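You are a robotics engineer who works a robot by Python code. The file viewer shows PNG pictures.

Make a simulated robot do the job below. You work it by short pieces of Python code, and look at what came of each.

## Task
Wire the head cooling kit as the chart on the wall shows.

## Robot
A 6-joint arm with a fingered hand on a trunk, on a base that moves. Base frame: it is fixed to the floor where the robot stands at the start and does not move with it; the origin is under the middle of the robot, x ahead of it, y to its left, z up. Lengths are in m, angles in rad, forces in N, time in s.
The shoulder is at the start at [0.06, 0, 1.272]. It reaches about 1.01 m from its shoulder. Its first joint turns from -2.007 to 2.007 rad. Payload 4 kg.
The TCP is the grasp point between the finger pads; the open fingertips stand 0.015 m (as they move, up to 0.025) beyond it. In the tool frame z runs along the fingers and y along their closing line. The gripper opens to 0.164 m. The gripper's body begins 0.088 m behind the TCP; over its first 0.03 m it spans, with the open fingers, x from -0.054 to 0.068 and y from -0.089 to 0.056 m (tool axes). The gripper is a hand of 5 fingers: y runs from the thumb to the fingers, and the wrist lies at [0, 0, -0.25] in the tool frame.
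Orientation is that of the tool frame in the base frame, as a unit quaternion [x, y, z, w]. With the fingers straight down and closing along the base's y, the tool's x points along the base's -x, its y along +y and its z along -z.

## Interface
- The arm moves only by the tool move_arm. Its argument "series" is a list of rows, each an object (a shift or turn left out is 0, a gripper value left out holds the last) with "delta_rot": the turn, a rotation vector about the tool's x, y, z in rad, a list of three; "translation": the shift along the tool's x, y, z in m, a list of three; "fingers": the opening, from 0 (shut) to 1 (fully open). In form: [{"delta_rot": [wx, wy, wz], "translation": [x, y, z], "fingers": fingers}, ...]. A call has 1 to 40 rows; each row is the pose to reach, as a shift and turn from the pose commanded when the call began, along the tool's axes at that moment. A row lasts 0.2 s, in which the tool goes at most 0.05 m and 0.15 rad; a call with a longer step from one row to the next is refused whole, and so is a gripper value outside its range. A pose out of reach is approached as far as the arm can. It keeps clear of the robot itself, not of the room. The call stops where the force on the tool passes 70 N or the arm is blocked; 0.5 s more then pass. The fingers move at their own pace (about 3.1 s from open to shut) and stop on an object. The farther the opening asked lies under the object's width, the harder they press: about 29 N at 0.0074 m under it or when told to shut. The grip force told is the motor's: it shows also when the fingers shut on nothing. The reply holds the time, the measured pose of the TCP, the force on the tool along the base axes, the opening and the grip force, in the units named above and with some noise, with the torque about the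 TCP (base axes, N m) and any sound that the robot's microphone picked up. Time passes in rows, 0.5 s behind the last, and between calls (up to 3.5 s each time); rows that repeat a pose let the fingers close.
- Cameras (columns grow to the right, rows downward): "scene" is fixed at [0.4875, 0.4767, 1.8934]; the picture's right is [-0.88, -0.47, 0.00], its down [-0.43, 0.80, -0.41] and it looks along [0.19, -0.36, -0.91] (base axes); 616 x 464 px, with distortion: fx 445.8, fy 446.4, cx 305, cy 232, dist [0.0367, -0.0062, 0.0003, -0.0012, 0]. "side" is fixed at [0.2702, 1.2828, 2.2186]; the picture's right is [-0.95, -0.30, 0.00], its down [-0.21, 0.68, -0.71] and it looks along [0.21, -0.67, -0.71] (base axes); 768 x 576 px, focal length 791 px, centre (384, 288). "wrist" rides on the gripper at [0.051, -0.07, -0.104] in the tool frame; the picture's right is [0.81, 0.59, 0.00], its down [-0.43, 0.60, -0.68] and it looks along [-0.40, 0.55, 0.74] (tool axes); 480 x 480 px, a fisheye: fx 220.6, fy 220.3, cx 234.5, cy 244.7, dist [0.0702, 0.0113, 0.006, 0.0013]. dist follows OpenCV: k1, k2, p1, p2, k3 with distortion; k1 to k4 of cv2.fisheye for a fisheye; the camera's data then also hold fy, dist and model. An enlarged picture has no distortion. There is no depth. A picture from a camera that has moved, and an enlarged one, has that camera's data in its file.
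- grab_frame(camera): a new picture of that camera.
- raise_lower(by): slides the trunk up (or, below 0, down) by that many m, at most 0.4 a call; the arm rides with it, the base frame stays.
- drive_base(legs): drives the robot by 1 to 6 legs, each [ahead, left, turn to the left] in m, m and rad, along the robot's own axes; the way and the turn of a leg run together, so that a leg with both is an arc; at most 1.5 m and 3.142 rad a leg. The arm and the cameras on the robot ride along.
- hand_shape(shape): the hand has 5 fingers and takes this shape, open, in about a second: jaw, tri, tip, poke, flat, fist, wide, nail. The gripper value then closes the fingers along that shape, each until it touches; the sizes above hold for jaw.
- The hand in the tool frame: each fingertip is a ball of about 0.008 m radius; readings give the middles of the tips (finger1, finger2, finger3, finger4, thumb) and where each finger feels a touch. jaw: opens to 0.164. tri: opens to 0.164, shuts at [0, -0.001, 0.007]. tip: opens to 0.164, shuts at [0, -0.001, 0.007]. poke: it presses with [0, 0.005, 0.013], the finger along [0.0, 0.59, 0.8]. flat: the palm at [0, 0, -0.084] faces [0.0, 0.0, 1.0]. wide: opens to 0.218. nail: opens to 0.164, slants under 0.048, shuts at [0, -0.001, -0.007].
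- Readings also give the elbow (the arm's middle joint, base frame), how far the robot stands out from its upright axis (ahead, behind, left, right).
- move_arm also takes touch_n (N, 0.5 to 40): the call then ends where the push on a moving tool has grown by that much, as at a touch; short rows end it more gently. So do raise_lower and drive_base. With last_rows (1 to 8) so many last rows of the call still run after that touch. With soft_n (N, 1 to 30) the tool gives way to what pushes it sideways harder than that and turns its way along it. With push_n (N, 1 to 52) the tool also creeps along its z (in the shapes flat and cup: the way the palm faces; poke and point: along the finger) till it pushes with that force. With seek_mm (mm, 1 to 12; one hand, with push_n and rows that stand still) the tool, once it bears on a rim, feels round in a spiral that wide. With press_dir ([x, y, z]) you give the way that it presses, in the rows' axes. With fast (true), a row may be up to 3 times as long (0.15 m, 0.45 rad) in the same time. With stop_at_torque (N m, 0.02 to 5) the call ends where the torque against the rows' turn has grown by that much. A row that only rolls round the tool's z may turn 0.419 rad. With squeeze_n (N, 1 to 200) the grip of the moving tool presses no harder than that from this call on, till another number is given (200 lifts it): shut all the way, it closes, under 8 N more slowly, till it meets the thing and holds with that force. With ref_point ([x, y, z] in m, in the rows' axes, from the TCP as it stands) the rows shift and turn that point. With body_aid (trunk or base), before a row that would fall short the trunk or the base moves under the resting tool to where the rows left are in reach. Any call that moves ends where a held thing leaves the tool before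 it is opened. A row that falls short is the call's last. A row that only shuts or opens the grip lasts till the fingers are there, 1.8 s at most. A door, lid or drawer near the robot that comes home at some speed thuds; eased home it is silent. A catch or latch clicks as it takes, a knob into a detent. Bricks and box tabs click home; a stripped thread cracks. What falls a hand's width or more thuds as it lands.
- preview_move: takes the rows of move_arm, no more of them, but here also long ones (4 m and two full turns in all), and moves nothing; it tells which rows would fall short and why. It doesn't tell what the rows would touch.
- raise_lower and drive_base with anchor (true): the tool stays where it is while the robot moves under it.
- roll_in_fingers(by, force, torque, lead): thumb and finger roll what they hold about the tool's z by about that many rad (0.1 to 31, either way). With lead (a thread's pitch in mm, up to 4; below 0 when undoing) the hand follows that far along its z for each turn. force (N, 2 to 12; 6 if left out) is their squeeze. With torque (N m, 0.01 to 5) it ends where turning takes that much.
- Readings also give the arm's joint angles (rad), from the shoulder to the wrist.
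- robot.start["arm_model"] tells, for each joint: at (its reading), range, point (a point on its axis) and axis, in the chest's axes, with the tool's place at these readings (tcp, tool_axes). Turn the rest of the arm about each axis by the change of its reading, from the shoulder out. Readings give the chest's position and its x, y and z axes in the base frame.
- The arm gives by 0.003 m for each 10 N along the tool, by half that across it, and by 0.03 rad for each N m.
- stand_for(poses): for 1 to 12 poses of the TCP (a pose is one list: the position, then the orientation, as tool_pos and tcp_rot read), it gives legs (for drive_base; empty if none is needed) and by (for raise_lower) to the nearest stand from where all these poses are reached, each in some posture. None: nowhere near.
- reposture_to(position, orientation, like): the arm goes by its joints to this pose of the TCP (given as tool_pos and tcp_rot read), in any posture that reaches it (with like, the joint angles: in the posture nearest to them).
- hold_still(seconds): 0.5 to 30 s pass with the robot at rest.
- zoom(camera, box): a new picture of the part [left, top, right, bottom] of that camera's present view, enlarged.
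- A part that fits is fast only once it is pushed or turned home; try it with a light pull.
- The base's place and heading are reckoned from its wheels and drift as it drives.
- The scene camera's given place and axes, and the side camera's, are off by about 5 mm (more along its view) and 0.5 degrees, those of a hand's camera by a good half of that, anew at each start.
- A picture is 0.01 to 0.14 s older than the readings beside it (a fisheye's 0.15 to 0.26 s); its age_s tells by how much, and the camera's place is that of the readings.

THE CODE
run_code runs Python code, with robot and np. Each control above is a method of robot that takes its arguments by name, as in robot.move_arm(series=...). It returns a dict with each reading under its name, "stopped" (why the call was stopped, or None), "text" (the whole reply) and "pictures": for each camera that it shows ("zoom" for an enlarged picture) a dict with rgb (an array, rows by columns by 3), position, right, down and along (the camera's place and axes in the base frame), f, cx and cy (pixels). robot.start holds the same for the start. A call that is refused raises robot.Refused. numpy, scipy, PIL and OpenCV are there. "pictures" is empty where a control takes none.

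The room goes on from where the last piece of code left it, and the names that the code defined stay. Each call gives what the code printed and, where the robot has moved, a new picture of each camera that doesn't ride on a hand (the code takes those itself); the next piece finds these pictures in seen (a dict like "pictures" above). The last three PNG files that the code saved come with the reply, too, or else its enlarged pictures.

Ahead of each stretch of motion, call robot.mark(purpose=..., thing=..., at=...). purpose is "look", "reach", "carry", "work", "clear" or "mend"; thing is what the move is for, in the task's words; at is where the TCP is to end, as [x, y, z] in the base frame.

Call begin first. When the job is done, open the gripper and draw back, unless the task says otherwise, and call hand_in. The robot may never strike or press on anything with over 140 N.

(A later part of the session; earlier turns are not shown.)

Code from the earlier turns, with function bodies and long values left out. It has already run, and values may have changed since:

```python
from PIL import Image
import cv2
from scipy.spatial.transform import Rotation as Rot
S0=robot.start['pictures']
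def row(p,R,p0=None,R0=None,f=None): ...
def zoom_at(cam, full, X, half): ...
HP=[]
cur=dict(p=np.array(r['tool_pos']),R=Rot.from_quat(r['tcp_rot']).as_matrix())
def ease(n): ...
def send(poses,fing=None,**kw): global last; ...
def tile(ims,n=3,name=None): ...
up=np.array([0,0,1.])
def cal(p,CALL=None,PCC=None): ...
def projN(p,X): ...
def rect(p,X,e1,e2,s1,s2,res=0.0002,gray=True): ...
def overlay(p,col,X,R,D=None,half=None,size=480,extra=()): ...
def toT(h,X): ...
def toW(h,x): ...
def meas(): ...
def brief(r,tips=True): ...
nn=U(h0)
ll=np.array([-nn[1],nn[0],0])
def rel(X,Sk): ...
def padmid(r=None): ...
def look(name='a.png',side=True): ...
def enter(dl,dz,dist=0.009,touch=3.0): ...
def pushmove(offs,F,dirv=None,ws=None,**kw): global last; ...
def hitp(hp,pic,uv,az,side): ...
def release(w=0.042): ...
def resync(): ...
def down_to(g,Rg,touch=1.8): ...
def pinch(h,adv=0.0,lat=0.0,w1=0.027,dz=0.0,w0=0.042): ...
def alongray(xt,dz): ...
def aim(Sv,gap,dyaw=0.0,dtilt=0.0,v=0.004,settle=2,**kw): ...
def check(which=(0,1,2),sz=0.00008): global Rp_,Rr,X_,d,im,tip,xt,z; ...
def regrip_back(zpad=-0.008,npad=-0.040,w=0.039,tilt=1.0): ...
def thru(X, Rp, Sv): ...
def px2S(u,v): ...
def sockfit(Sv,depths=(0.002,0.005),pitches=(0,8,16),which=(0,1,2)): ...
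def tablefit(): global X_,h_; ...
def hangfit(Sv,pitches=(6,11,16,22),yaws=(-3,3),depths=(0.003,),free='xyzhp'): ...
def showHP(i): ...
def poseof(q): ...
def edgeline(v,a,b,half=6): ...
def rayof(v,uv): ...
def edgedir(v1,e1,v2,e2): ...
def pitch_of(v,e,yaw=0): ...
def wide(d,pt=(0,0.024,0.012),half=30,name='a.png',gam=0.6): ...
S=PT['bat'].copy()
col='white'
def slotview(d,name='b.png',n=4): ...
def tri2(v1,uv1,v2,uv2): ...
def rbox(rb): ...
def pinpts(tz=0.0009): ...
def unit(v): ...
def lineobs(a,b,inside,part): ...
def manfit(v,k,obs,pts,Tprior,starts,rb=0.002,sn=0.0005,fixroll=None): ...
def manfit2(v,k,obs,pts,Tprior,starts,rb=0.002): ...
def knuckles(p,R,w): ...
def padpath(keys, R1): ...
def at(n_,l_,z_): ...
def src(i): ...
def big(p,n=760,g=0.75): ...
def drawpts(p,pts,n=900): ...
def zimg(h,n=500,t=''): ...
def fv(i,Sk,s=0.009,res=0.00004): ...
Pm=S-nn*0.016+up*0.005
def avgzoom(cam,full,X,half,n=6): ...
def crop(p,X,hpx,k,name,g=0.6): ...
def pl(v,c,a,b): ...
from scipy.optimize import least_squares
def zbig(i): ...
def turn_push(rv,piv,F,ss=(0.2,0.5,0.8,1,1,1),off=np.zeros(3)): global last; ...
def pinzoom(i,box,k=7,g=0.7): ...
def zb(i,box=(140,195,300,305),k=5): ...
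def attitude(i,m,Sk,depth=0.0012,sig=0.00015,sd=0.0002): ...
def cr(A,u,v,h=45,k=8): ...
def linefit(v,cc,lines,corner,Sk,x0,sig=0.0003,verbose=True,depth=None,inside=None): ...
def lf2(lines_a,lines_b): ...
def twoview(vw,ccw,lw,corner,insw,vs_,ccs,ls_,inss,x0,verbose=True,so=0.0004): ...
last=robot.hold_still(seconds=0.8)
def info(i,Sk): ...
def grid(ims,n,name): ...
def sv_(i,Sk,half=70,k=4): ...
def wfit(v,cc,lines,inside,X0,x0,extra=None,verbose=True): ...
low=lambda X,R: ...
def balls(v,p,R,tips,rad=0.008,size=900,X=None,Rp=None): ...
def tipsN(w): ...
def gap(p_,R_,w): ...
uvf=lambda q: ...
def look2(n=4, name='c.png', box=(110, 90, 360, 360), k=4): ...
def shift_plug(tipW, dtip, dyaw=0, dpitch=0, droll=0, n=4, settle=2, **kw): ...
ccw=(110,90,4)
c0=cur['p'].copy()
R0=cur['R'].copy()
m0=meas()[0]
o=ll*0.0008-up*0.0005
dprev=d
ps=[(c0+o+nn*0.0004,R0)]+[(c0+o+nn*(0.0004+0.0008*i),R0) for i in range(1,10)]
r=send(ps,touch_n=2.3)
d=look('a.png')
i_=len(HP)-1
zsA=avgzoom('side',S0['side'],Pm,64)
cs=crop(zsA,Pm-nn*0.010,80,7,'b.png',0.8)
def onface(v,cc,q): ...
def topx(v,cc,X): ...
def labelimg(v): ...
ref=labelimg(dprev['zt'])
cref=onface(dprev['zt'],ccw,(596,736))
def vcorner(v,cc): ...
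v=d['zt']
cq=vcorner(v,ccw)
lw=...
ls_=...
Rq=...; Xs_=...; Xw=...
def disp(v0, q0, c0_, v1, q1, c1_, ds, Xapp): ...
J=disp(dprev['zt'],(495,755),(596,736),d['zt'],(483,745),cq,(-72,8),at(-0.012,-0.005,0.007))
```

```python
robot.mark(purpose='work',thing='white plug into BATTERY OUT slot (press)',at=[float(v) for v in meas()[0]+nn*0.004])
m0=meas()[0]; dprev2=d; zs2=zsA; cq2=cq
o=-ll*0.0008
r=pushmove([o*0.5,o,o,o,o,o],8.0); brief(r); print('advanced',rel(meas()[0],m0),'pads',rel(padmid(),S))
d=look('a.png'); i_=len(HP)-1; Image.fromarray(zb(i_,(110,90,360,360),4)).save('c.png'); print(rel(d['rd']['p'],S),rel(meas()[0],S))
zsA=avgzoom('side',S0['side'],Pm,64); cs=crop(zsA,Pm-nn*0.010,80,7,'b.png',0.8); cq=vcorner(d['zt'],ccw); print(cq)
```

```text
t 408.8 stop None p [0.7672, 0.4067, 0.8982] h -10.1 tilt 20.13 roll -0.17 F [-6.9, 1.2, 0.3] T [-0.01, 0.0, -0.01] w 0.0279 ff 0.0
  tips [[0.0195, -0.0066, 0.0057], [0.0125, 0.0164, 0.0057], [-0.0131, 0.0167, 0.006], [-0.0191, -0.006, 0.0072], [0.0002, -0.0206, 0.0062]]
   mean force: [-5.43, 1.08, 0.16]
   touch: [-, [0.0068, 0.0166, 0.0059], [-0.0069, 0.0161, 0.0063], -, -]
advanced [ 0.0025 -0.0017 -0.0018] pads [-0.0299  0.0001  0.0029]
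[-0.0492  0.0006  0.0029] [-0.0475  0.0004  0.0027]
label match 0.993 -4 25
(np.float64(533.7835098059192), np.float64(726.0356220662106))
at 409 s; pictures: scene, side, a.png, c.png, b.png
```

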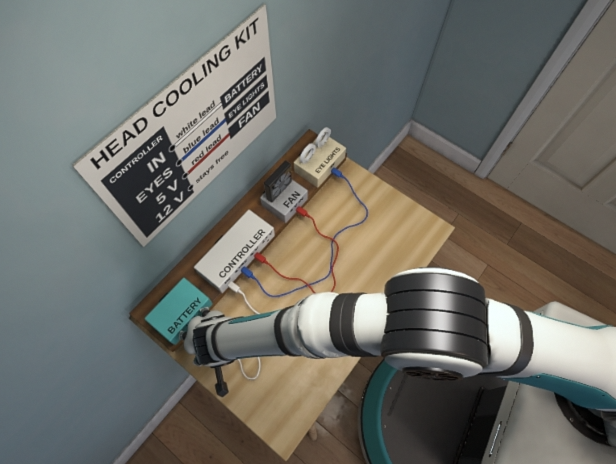

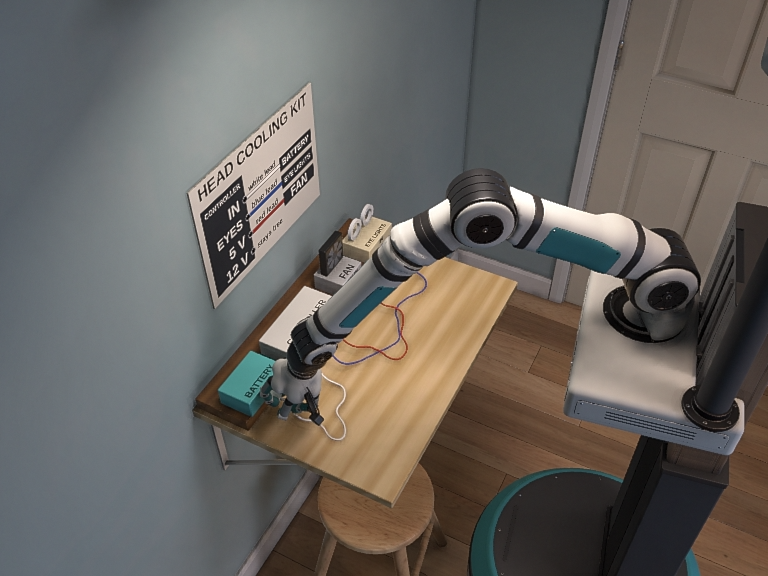

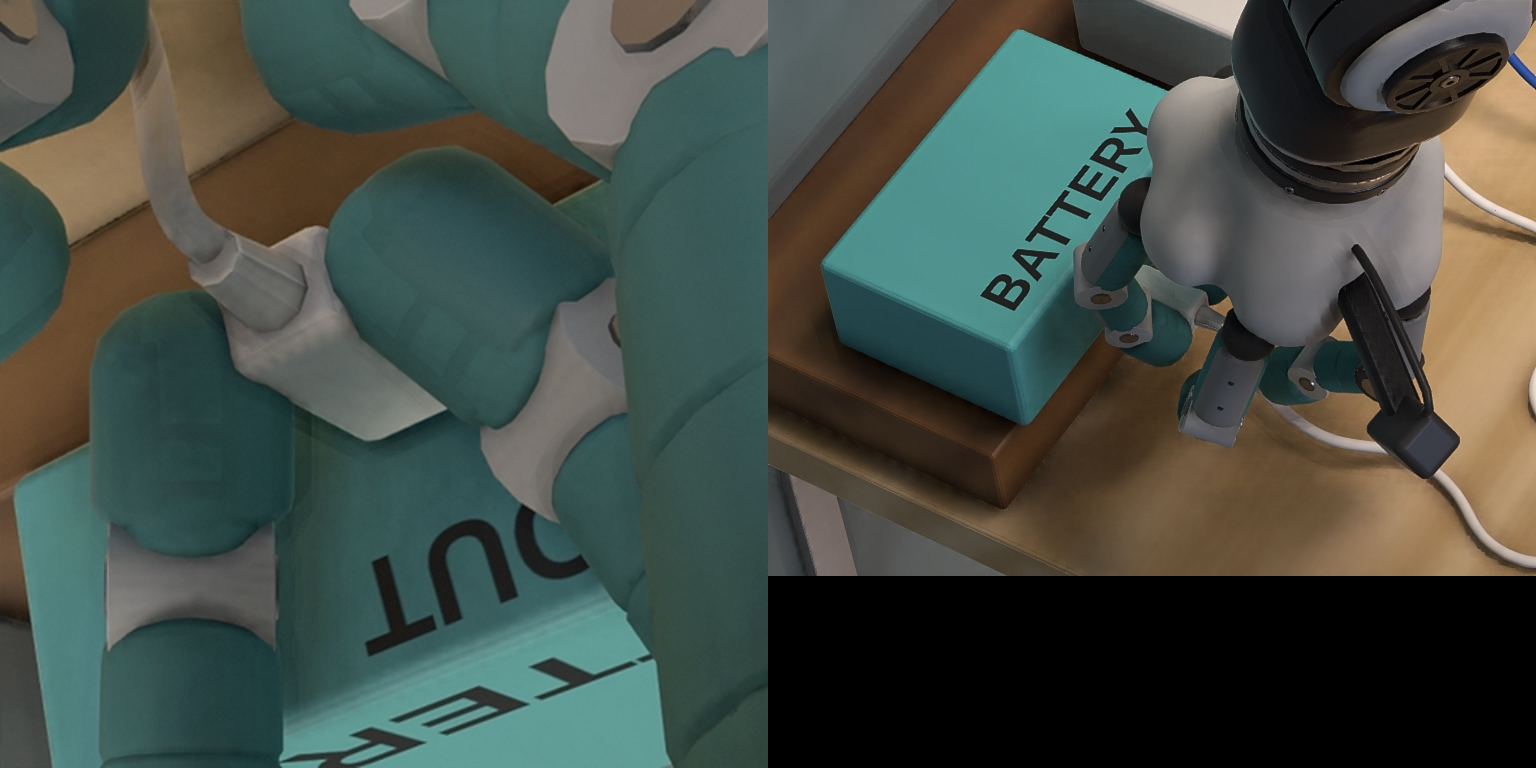

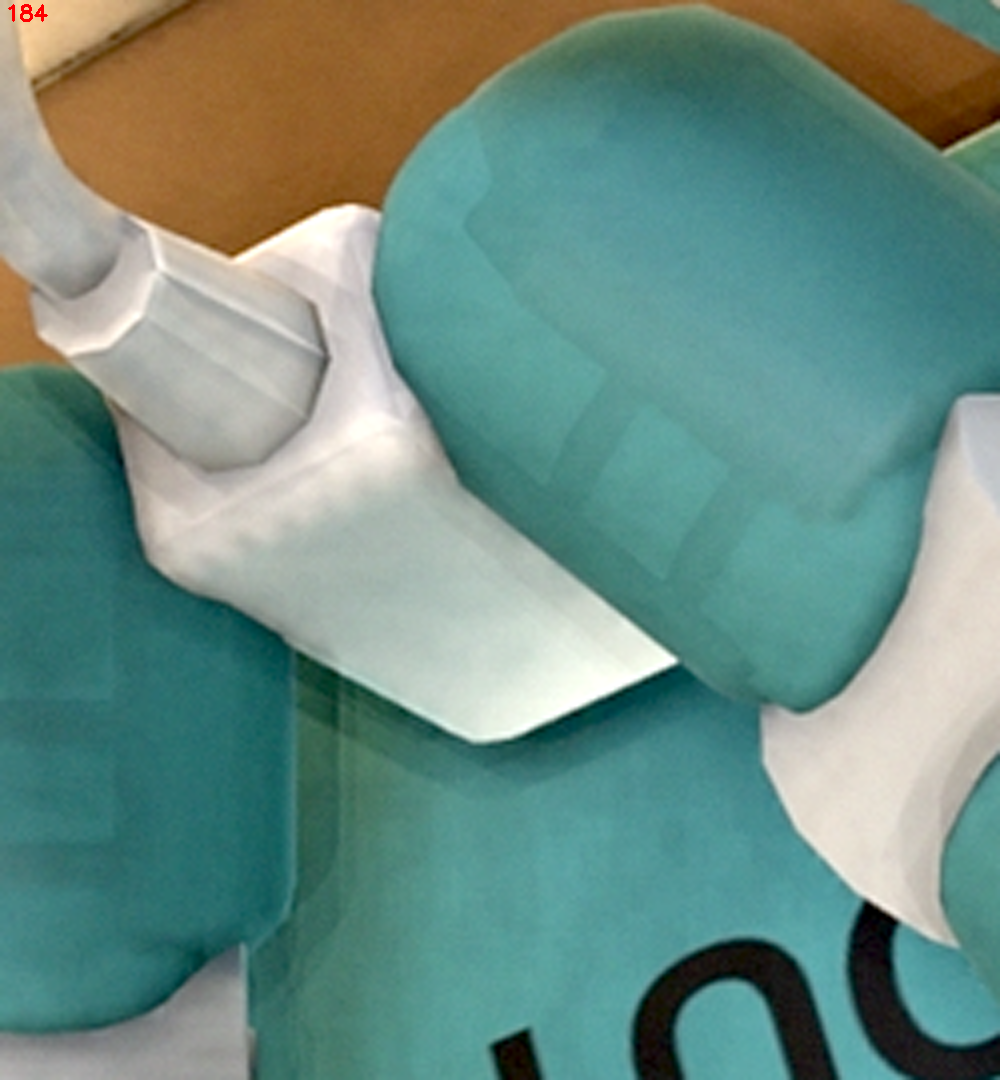

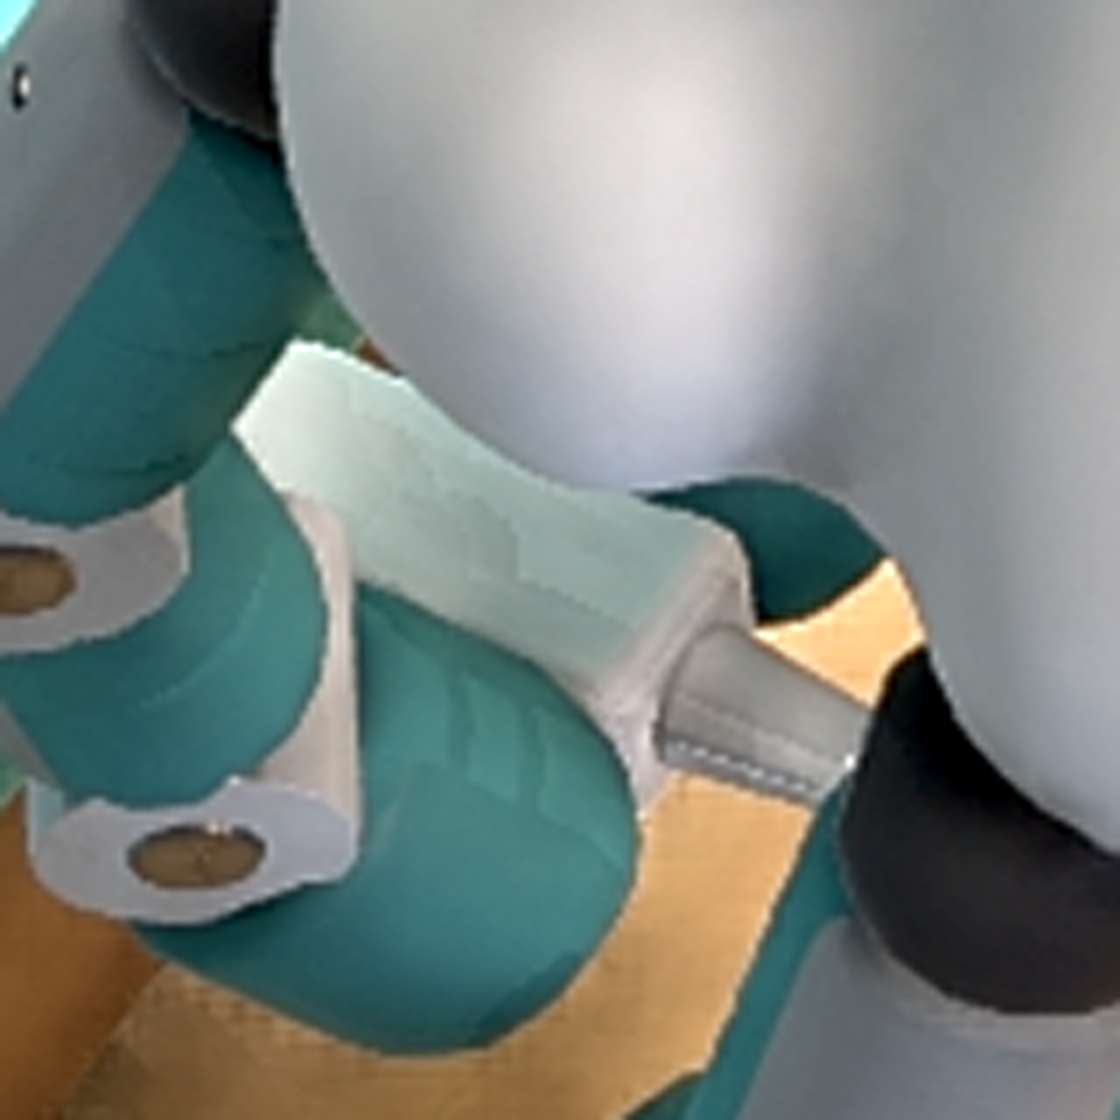

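```python
robot.mark(purpose='work',thing='white plug into BATTERY OUT slot (press home)',at=[float(v) for v in meas()[0]+nn*0.005])
m0=meas()[0]; dprev3=d; cq3=cq; Fp=6.9
def fnn(r):
    for l in r['text'].split('\n'):
        if l.startswith('mean force'): return np.array(eval(l.split(':')[1]))
    return np.array(r['force'])
for k in range(3):
    c0=cur['p'].copy(); R0=cur['R'].copy()
    r=send([(c0+nn*0.0008,R0),(c0+nn*0.0014,R0),(c0+nn*0.0014,R0)]); F=np.array(r['force'])
    print(k,'F n,l,z',np.round([F@nn,F@ll,F[2]],1),'adv',np.round(rel(meas()[0],m0)*1000,1),'tips',r['fingertips'][1:3],[l for l in r['text'].split('\n') if 'heard' in l or 'stopped' in l])
    if 'heard' in r['text'] or -F@nn<Fp+1.0: break
    Fp=-F@nn
brief(r)
d=look('a.png'); i_=len(HP)-1; Image.fromarray(zb(i_,(110,90,360,360),4)).save('c.png'); print(rel(d['rd']['p'],S),rel(meas()[0],S))
zsA=avgzoom('side',S0['side'],Pm,64); cs=crop(zsA,Pm-nn*0.010,80,7,'b.png',0.8); cq=vcorner(d['zt'],ccw); print(cq)
```

```text
0 F n,l,z [-7.9 -0.1  0.6] adv [0.7 0.5 0.9] tips [[0.0129, 0.0182, 0.0061], [-0.0131, 0.0167, 0.006]] []
1 F n,l,z [0.2 0.2 0. ] adv [ 5.4 -0.5  2.1] tips [[0.0119, 0.0207, 0.0082], [-0.0111, 0.0213, 0.0069]] []
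t 410.9 stop None p [0.7724, 0.4053, 0.9003] h -10.03 tilt 20.3 roll -0.17 F [0.2, 0.2, 0.0] T [0.01, 0.04, -0.03] w 0.0277 ff 0.0
  tips [[0.0195, -0.0066, 0.0057], [0.0119, 0.0207, 0.0082], [-0.0111, 0.0213, 0.0069], [-0.0191, -0.006, 0.0072], [0.0002, -0.0206, 0.0062]]
   touch: [-, [0.0067, 0.0217, 0.0109], [-0.0069, 0.0213, 0.0105], -, -]
[-0.0425  0.0005  0.0033] [-0.0421 -0.0001  0.0048]
label match 0.94 -37 14
(np.float64(494.1782382659201), np.float64(667.968011053867))
at 411 s; pictures: scene, side, a.png, c.png, b.png
```

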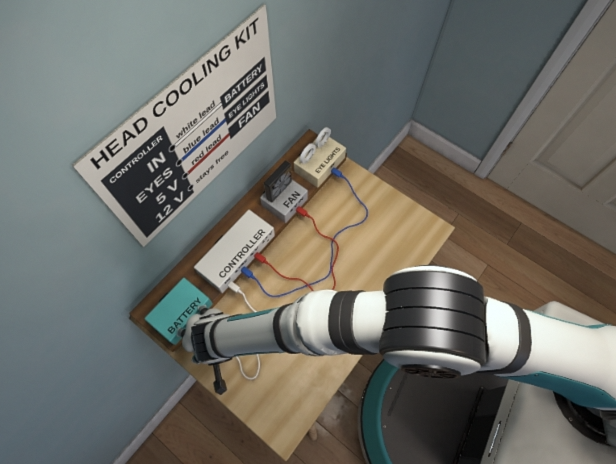

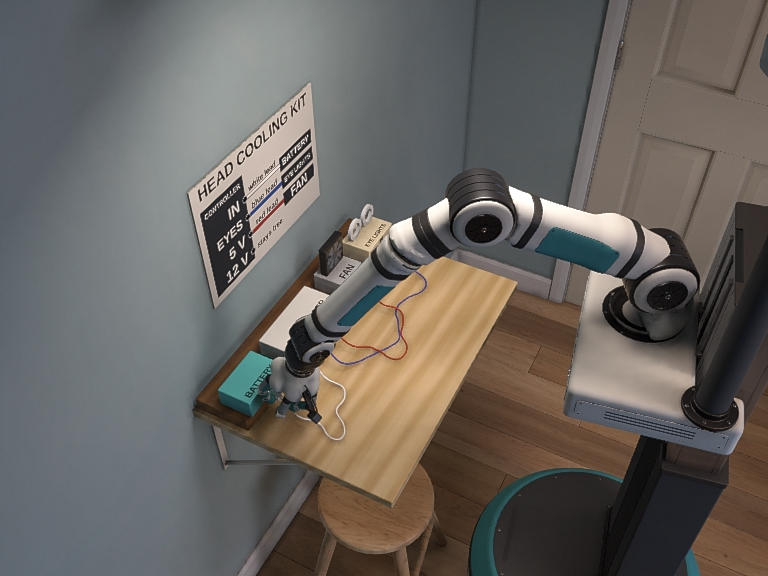

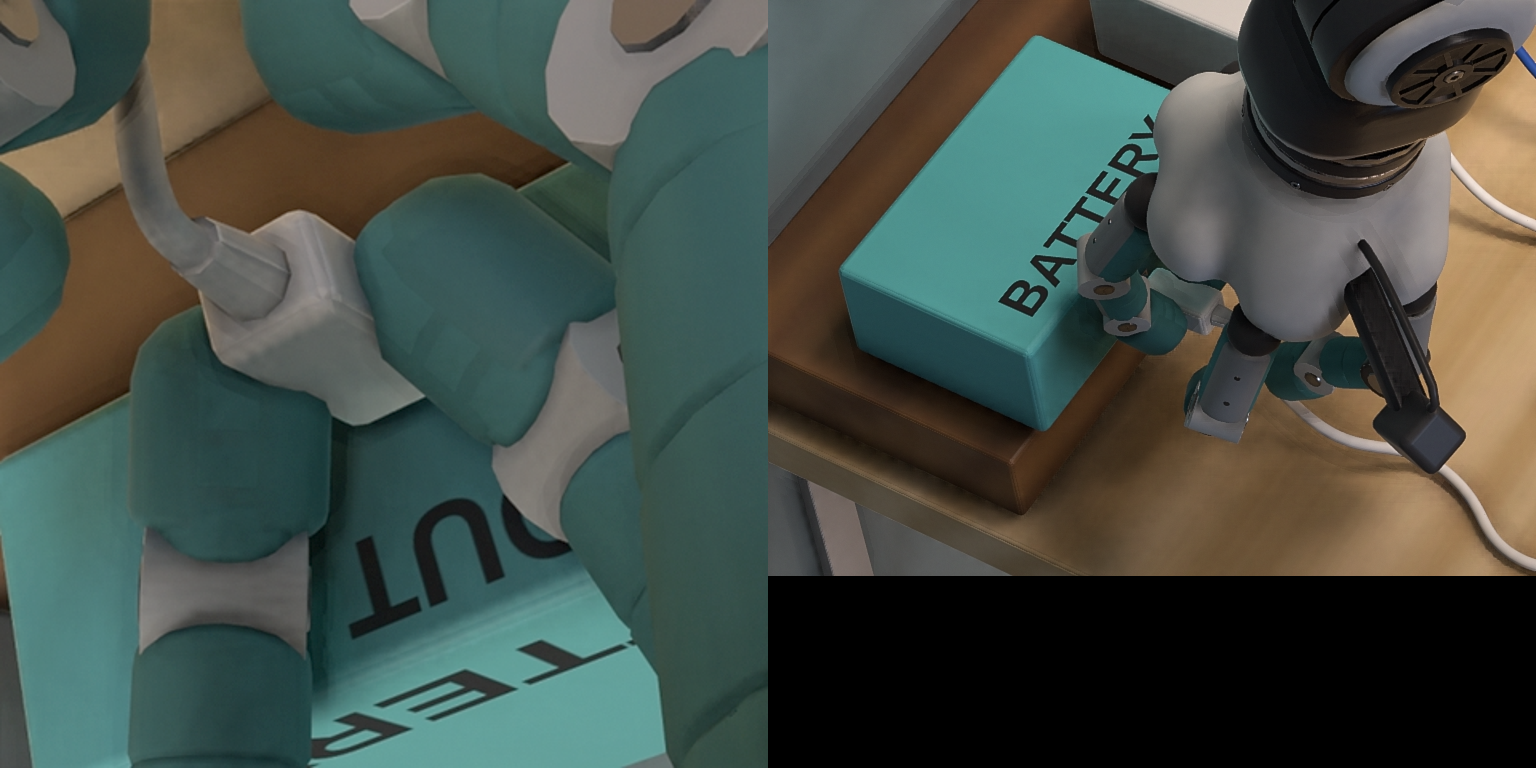

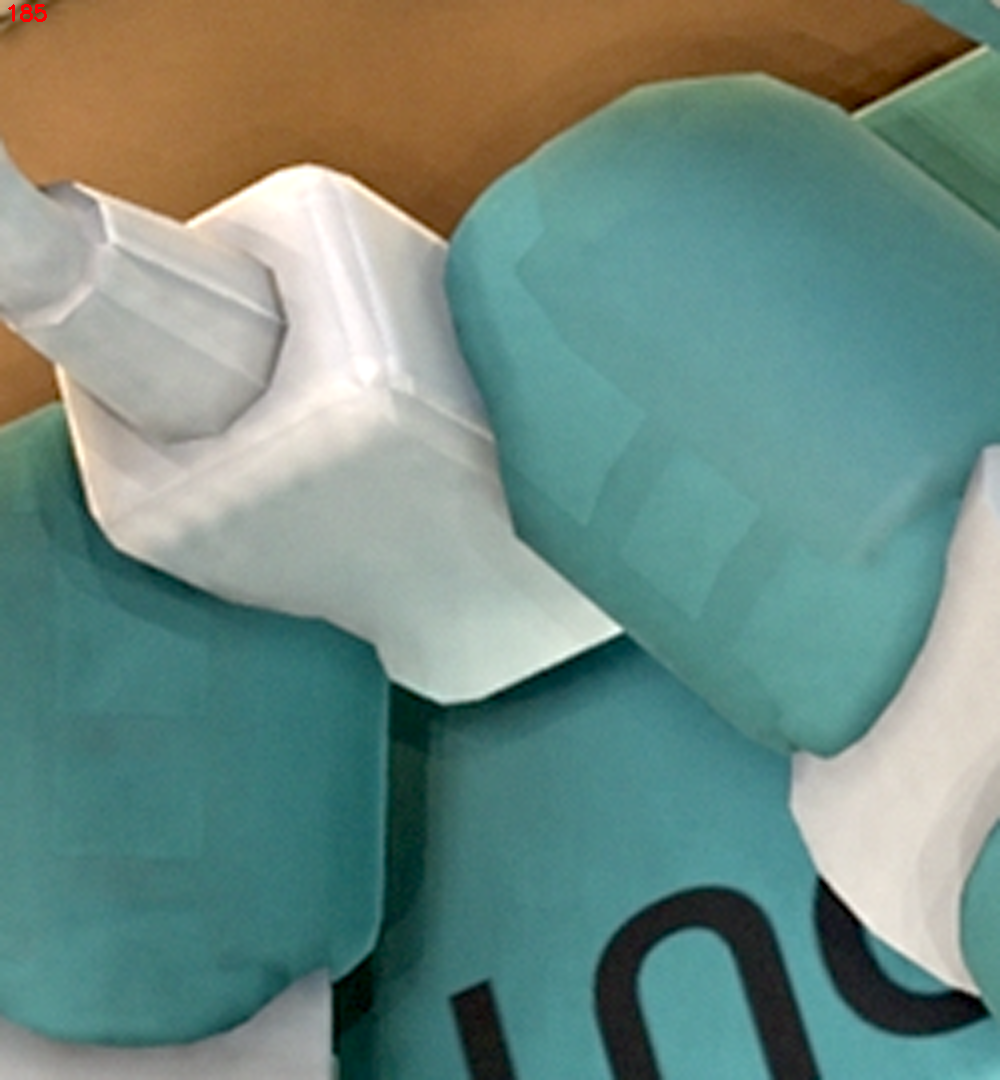

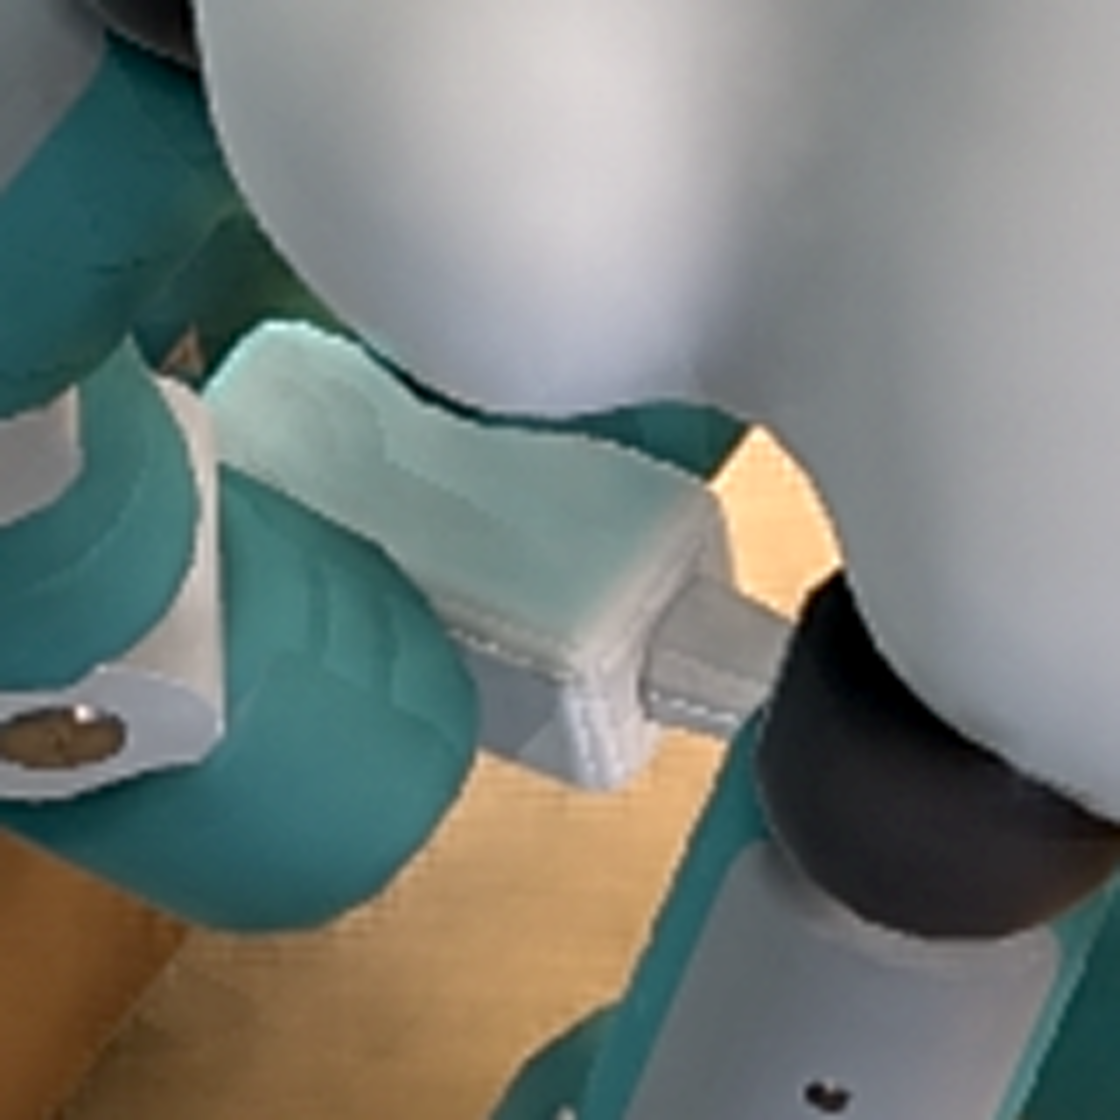

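```python
v=d['zt']
lw=[((120,550),(215,596),0,0,0.02),((490,697),(618,633),0,1,0.015),((195,223),(285,173),0,1,0.025),((62,385),(92,510),0,2,0.02),((335,177),(440,238),0,0,0.015),((395,686),(430,700),0,None,0),
    ((125,520),(355,400),4,1,0.02),((400,395),(490,440),3,0,0.03),((312,195),(372,355),5,2,0.025),((95,190),(255,257),1,None,0,(160,330)),((25,345),(130,425),1,None,0,(160,330))]
ls_=[((590,440),(700,478),0,0,0.02),((208,388),(255,335),0,1,0.04),((718,510),(737,585),0,None,0),((620,785),(655,745),0,None,0),((485,752),(575,785),0,0,0.03),((305,324),(340,336),0,None,0),
     ((585,660),(700,505),4,1,0.03),((450,622),(565,668),3,0,0.03),((572,690),(592,775),5,2,0.04)]
print('wrist only'); Xw,_,Rq,x,Sc=twoview(v,ccw,lw,cq,(330,520),None,None,[],None,[0,-0.05,0.0,0.002,0,0],so=0.001)
print('face T',np.round(toT(d,Xw)*1000,1),'rear T',np.round(toT(d,Xw-Rq[:,0]*0.0272)*1000,1))
Xw,Xs_,Rq,x,Sc=twoview(v,ccw,lw,cq,(330,520),zsA,cs,ls_,(480,520),[0,-0.05,0.0,0.002,0,0],so=0.0003)
print('face T',np.round(toT(d,Xw)*1000,1),'rear T',np.round(toT(d,Xw-Rq[:,0]*0.0272)*1000,1),'Sc',rel(Sc,S),'pad on plug',np.round(Rq.T@(toW(d,[0,0.021,0.0075])-Xw)*1000,1))
tile([overlay(v,col,Xw,Rq,size=760),overlay(zsA,col,Xs_,Rq,size=760,extra=[S])],2,'b.png');
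print(last['text'])
```

```text
wrist only
ypr [ 2.7 -1.6 -0.7] +- [0.5 0.5 0.6] tip from slot n,l,z [ 3.47  0.52 -0.15] +- [0.91 0.47 0.52] cost 18.2 
 [-0.   0.  -0.2 -0.6  0.2 -1.   1.6  1.5  0.3 -0.9  0.9 -1.6 -1.9 -1.4  1.8 -3.4 -1.   0.5 -2.1 -0.2 -0.4]
face T [ 1.3 33.1 15.1] rear T [0.  7.9 5. ]
ypr [ 1.9 -2.3 -0.6] +- [0.4 0.4 0.5] tip from slot n,l,z [ 2.74  0.47 -0.04] +- [0.45 0.29 0.31] cost 37.1 
 [ 0.3 -1.7 -0.1 -0.6 -0.9 -0.5  1.5  1.1  0.5 -1.1  1.5 -1.9 -1.6 -2.1  1.3 -3.5 -1.1  1.5 -1.9  0.2 -0.8  2.3  1.   2.  -2.3 -0.3 -0.1  0.1 -0.2
 -1.7 -0.   0.8  0.5  0.7  3.2  0. ]
face T [ 1.3 32.5 14.7] rear T [0.5 7.4 4.2] Sc [-0.003   0.0017  0.0006] pad on plug [-13.4  -0.9   2.2]
time_s: 410.9
tool_pos: [0.7724, 0.4053, 0.9003]
tcp_rot: [0.754, 0.632, 0.112, 0.136]
force: [0.2, 0.2, 0.0]
torque: [0.01, 0.04, -0.03]
width: 0.0277
finger_force: 0.0
shape: jaw
fingertips: [[0.0195, -0.0066, 0.0057], [0.0119, 0.0207, 0.0082], [-0.0111, 0.0213, 0.0069], [-0.0191, -0.006, 0.0072], [0.0002, -0.0206, 0.0062]]
touch: [-, [0.0067, 0.0217, 0.0109], [-0.0069, 0.0213, 0.0105], -, -]
joint angles: [-0.36, 1.007, 0.0, 1.461, -0.468, 0.405, 0.942]
elbow: [0.4195, 0.3189, 1.4285]
joints allow a turn about the tool's z of: [2.094, -3.84]
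trunk travel left (down, up): [-0.8, 0.19]
robot x, y, heading: [0.0615, 0.2078, -0.003]
stands out: [0.76, 0.331, 0.308, 0.308]
chest position: [0.0642, 0.211, 1.2715]
chest axes: [[1.0, -0.0026, -0.002], [0.0026, 1.0, -0.0018], [0.002, 0.0018, 1.0]]
at 411 s; pictures: b.png
```

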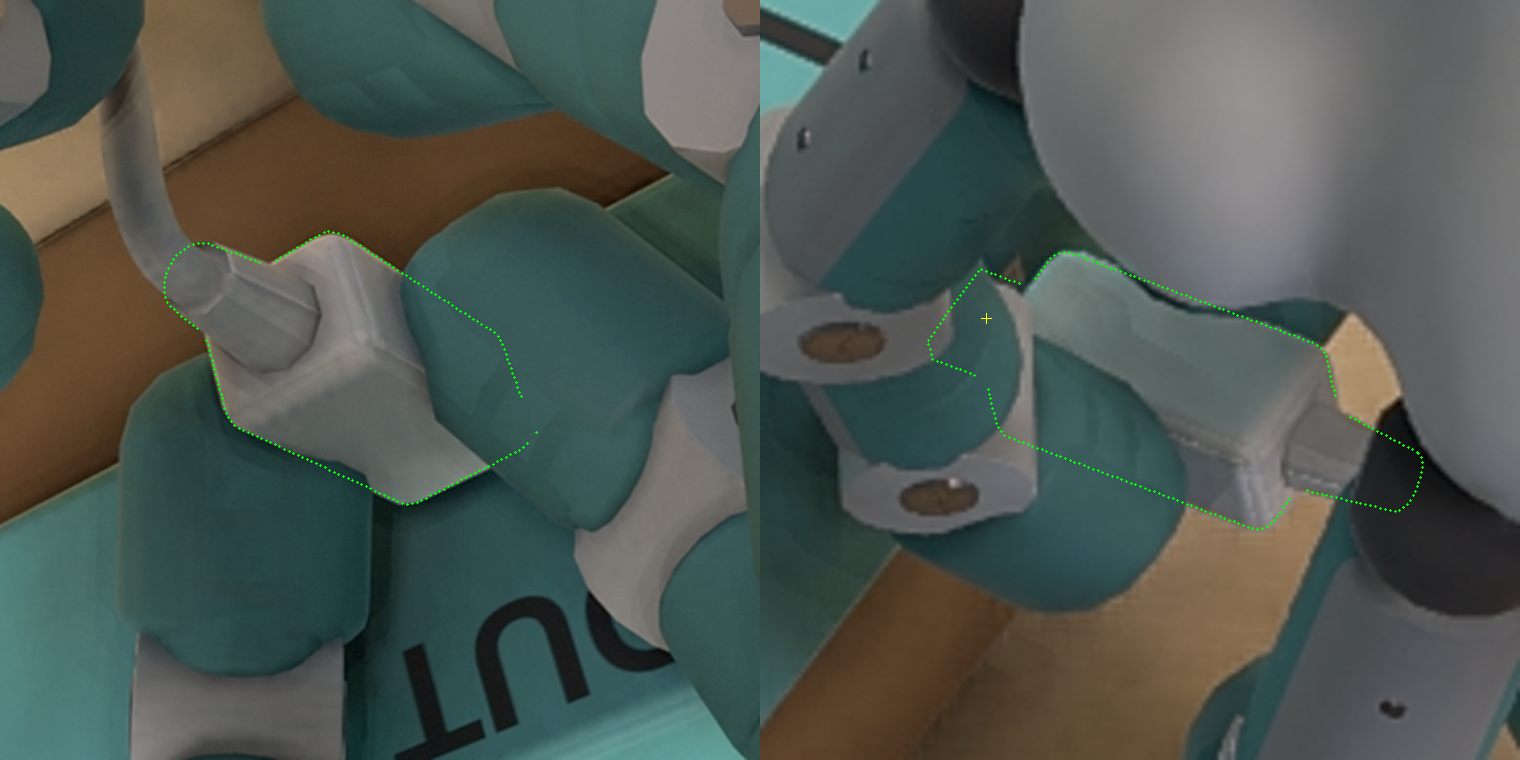

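```python
def tilt_push(dtilt,F,padT,dz=0.0,dl=0.0,n=5,hold=2,**kw):
    global last
    p0=cur['p'].copy(); R0=cur['R'].copy(); m0=meas()[0]; pad=R0@np.array(padT); rows=[]
    for s in list(ease(n))+[1]*hold:
        Q=Rot.from_rotvec(-ll*dtilt*s).as_matrix(); o=up*dz*s+ll*dl*s+pad-Q@pad
        rows.append(row(p0+o,Q@R0))
    r=robot.move_arm(series=rows,push_n=F,press_dir=[float(v) for v in R0.T@nn],**kw); last=r
    cur['p']=p0+o+nn*((np.array(r['tool_pos'])-m0-o)@nn); cur['R']=Q@R0
    return r
def pics():
    global d,zsA,cs,cq,i_
    d=look('a.png'); i_=len(HP)-1; Image.fromarray(zb(i_,(110,90,360,360),4)).save('c.png'); print('tcp',rel(d['rd']['p'],S),rel(meas()[0],S),'pads',rel(padmid(),S))
    zsA=avgzoom('side',S0['side'],Pm,64); cs=crop(zsA,Pm-nn*0.010,80,7,'b.png',0.8); cq=vcorner(d['zt'],ccw)
robot.mark(purpose='work',thing='white plug into BATTERY OUT slot (press home)',at=[float(v) for v in meas()[0]+nn*0.003-up*0.003])
r=tilt_push(np.radians(10),3.0,[0,0.0205,0.009],dl=0.0004); brief(r); pics()
```

```text
t 412.8 stop None p [0.7771, 0.4049, 0.896] h -10.45 tilt 30.12 roll 0.11 F [-2.8, 0.6, -0.3] T [-0.01, 0.04, -0.01] w 0.0279 ff 0.1
  tips [[0.0195, -0.0066, 0.0057], [0.013, 0.0165, 0.0071], [-0.0127, 0.0157, 0.0052], [-0.0191, -0.006, 0.0072], [0.0003, -0.0222, 0.0059]]
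   mean force: [-1.8, 0.68, -0.74]
   touch: [-, [0.0071, 0.0164, 0.0069], [-0.0072, 0.0159, 0.0065], -, -]
tcp [-0.0378  0.0021  0.0008] [-0.0374  0.0004  0.0005] pads [-0.0204  0.0005  0.0033]
label match 0.981 -55 -1
at 413 s; pictures: scene, side, a.png, c.png, b.png
```

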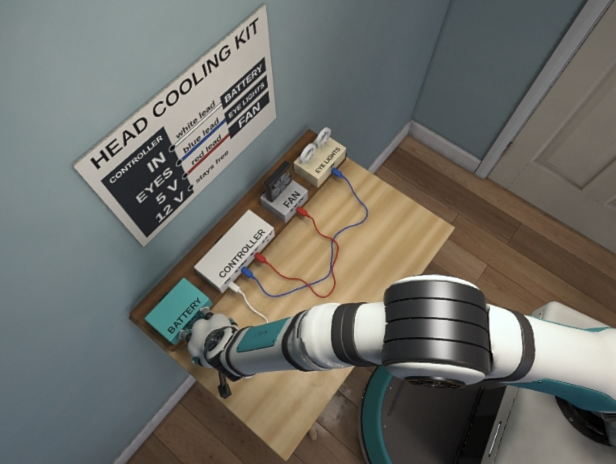

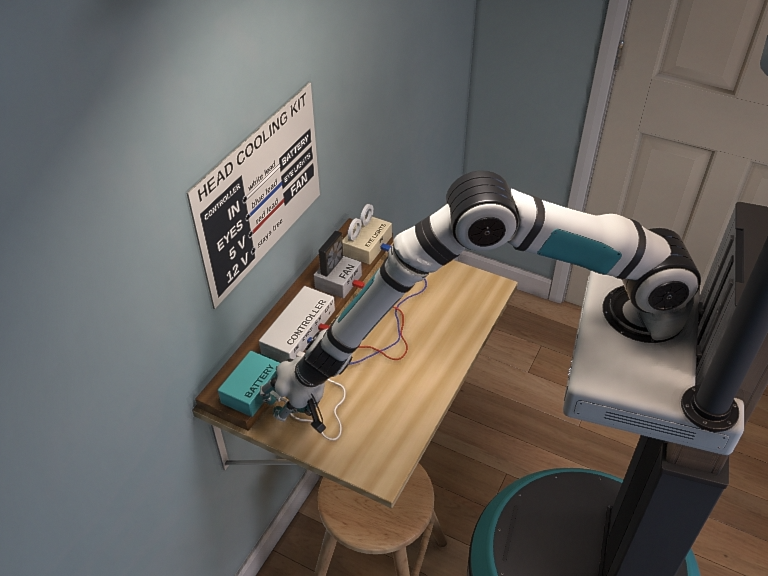

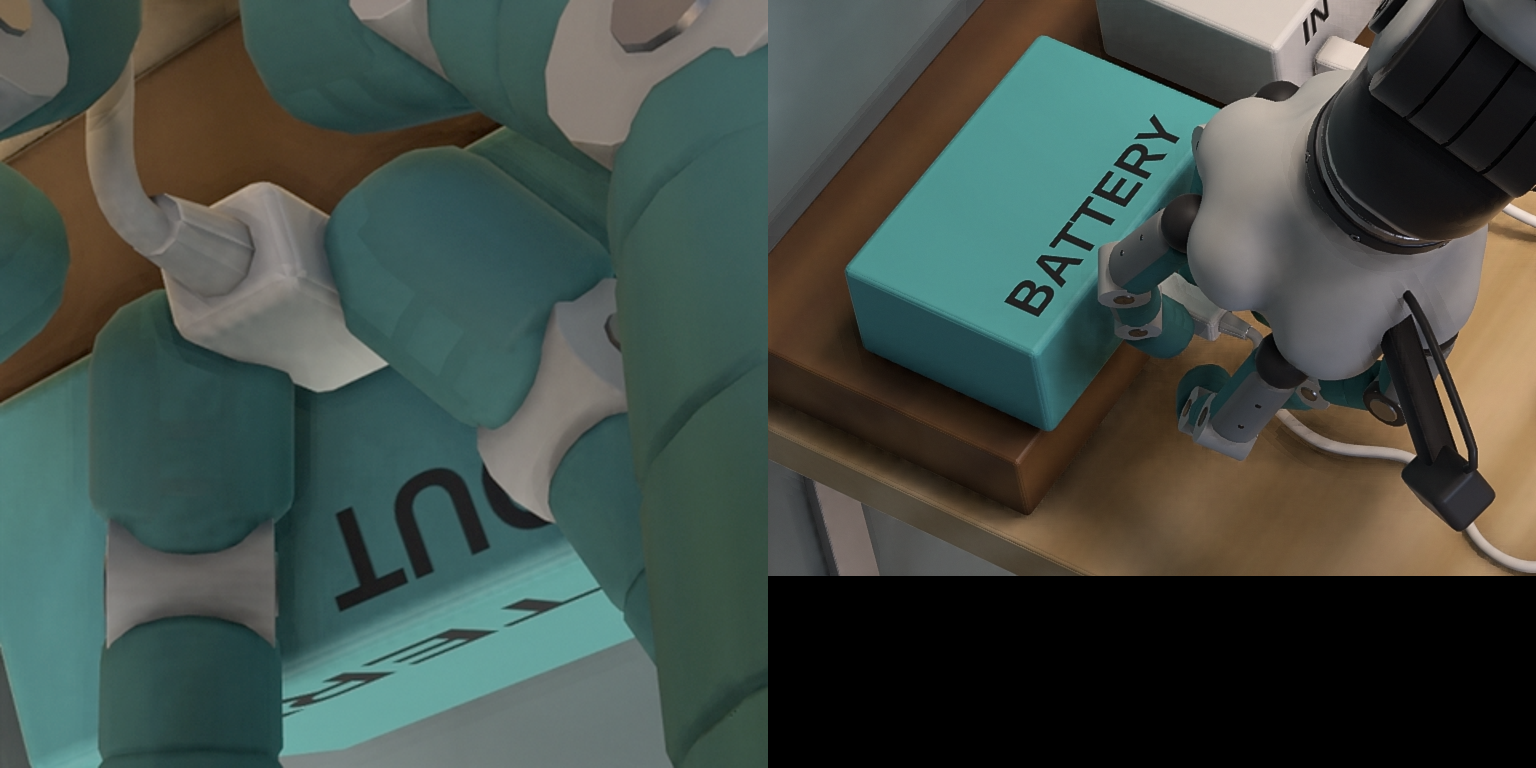

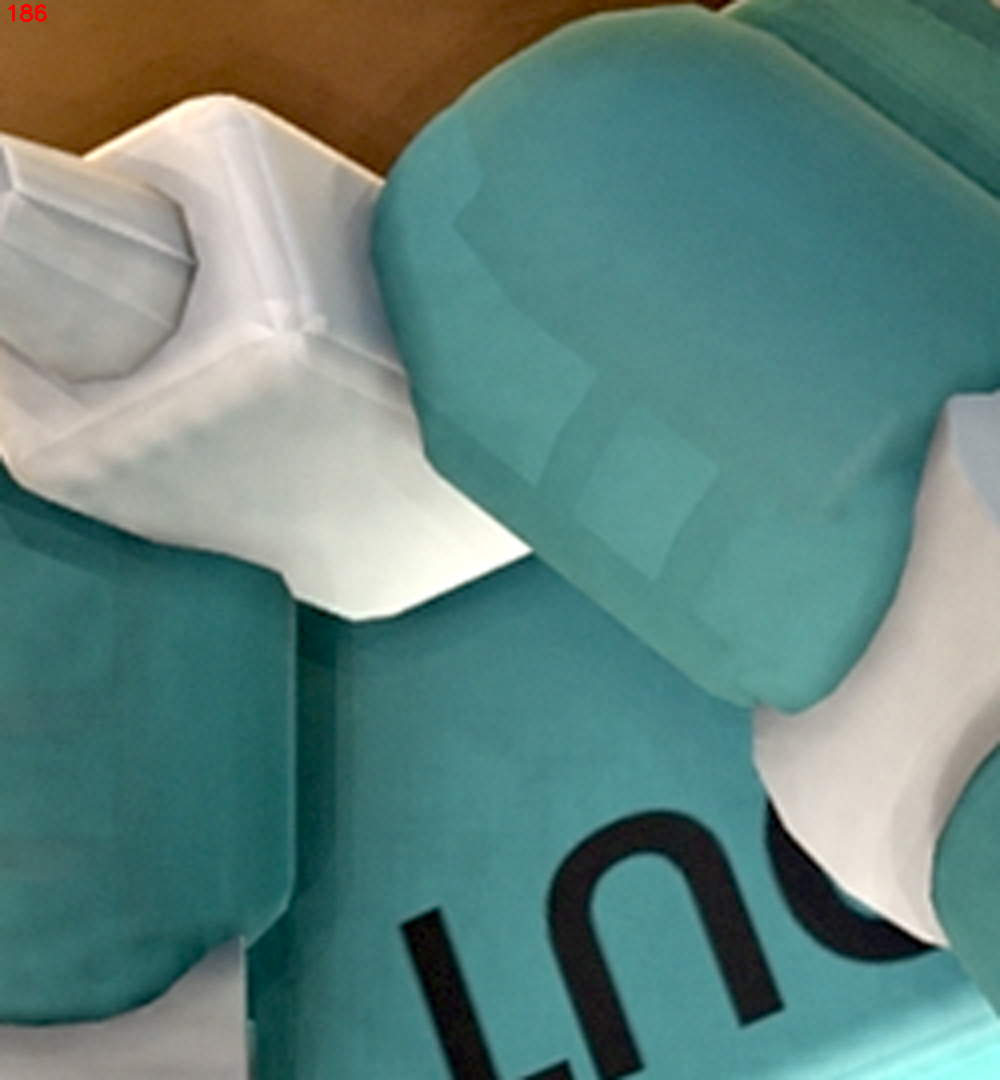

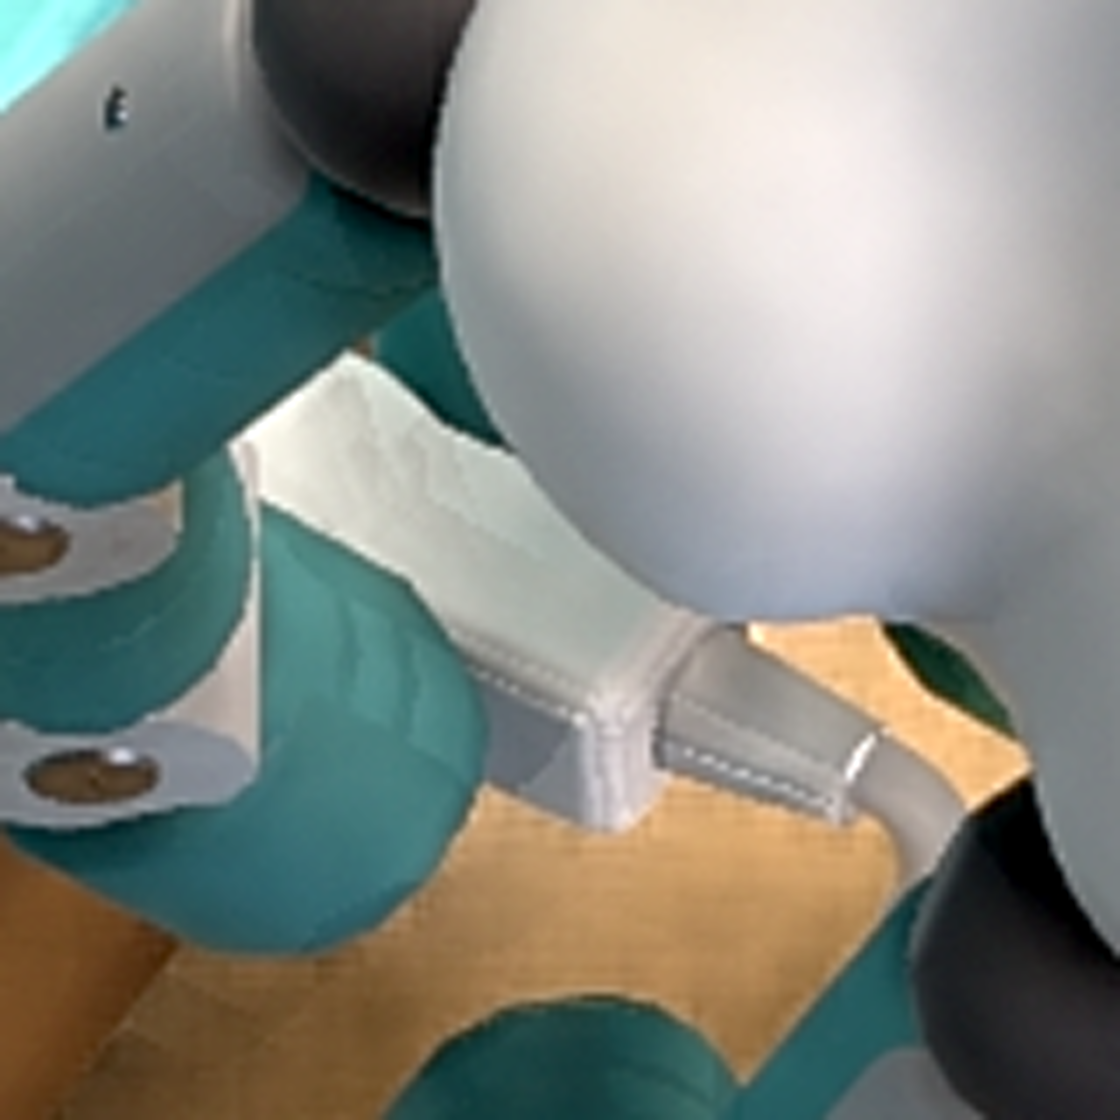

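```python
v=d['zt']
lw=[((25,490),(130,534),0,0,0.02),((400,613),(528,551),0,1,0.015),((90,153),(190,102),0,1,0.025),((250,105),(380,176),0,0,0.012),((300,601),(340,617),0,None,0),
    ((35,455),(265,335),4,1,0.02),((315,335),(400,372),3,0,0.03),((225,120),(283,290),5,2,0.025),((10,139),(150,182),1,None,0,(80,280))]
ls_=[((620,826),(660,785),0,None,0),((495,790),(580,826),0,0,0.03),((600,700),(690,612),4,1,0.04),((465,655),(580,712),3,0,0.03),((590,735),(597,815),5,2,0.05),
     ((755,648),(875,731),1,None,0,(760,730)),((680,776),(830,820),1,None,0,(760,730))]
print('wrist only'); Xw,_,Rq,x,Sc=twoview(v,ccw,lw,cq,(250,450),None,None,[],None,[0,0,0.0,0.002,0,0],so=0.001)
print('face T',np.round(toT(d,Xw)*1000,1),'rear T',np.round(toT(d,Xw-Rq[:,0]*0.0272)*1000,1))
Xw,Xs_,Rq,x,Sc=twoview(v,ccw,lw,cq,(250,450),zsA,cs,ls_,(500,580),[0,0,0.0,0.002,0,0],so=0.0003)
print('face T',np.round(toT(d,Xw)*1000,1),'rear T',np.round(toT(d,Xw-Rq[:,0]*0.0272)*1000,1),'Sc',rel(Sc,S),'pad on plug',np.round(Rq.T@(toW(d,[0,0.0162,0.0065])-Xw)*1000,1))
tile([overlay(v,col,Xw,Rq,size=760),overlay(zsA,col,Xs_,Rq,size=760,extra=[S])],2,'b.png');
zc=zoom_at('scene',S0['scene'],at(-0.015,0,0),36); Image.fromarray(big(zc,900)).save('c.png')
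```

```text
wrist only
ypr [2.5 4.2 1. ] +- [0.7 0.5 0.6] tip from slot n,l,z [2.65 0.8  0.14] +- [1.04 0.57 0.42] cost 15.0 
 [ 0.   0.  -0.9 -1.3 -0.3 -0.8  1.9  2.3  0.9 -0.  -1.1 -2.4  1.  -2.7 -0.6 -0.2 -1.3 -0. ]
face T [ 1.2 26.8 15.4] rear T [-0.1  2.3  3.5]
ypr [1.  3.9 0.6] +- [0.6 0.4 0.6] tip from slot n,l,z [2.4  0.14 0.1 ] +- [0.43 0.36 0.26] cost 32.4 
 [ 0.6 -1.5 -1.  -0.6 -0.8 -0.7  1.9  2.   1.3 -1.5 -1.2 -2.6  0.8 -3.2 -1.1  0.9 -0.9  0.5 -0.4  0.4 -1.1 -1.6  3.6  0.8  0.8  2.3  0.3  1.8  0.3]
face T [ 0.7 26.5 15.3] rear T [0.1 2.2 3.2] Sc [-0.003   0.0026  0.0014] pad on plug [-13.2  -0.4   3.3]
at 413 s; pictures: b.png, c.png
```

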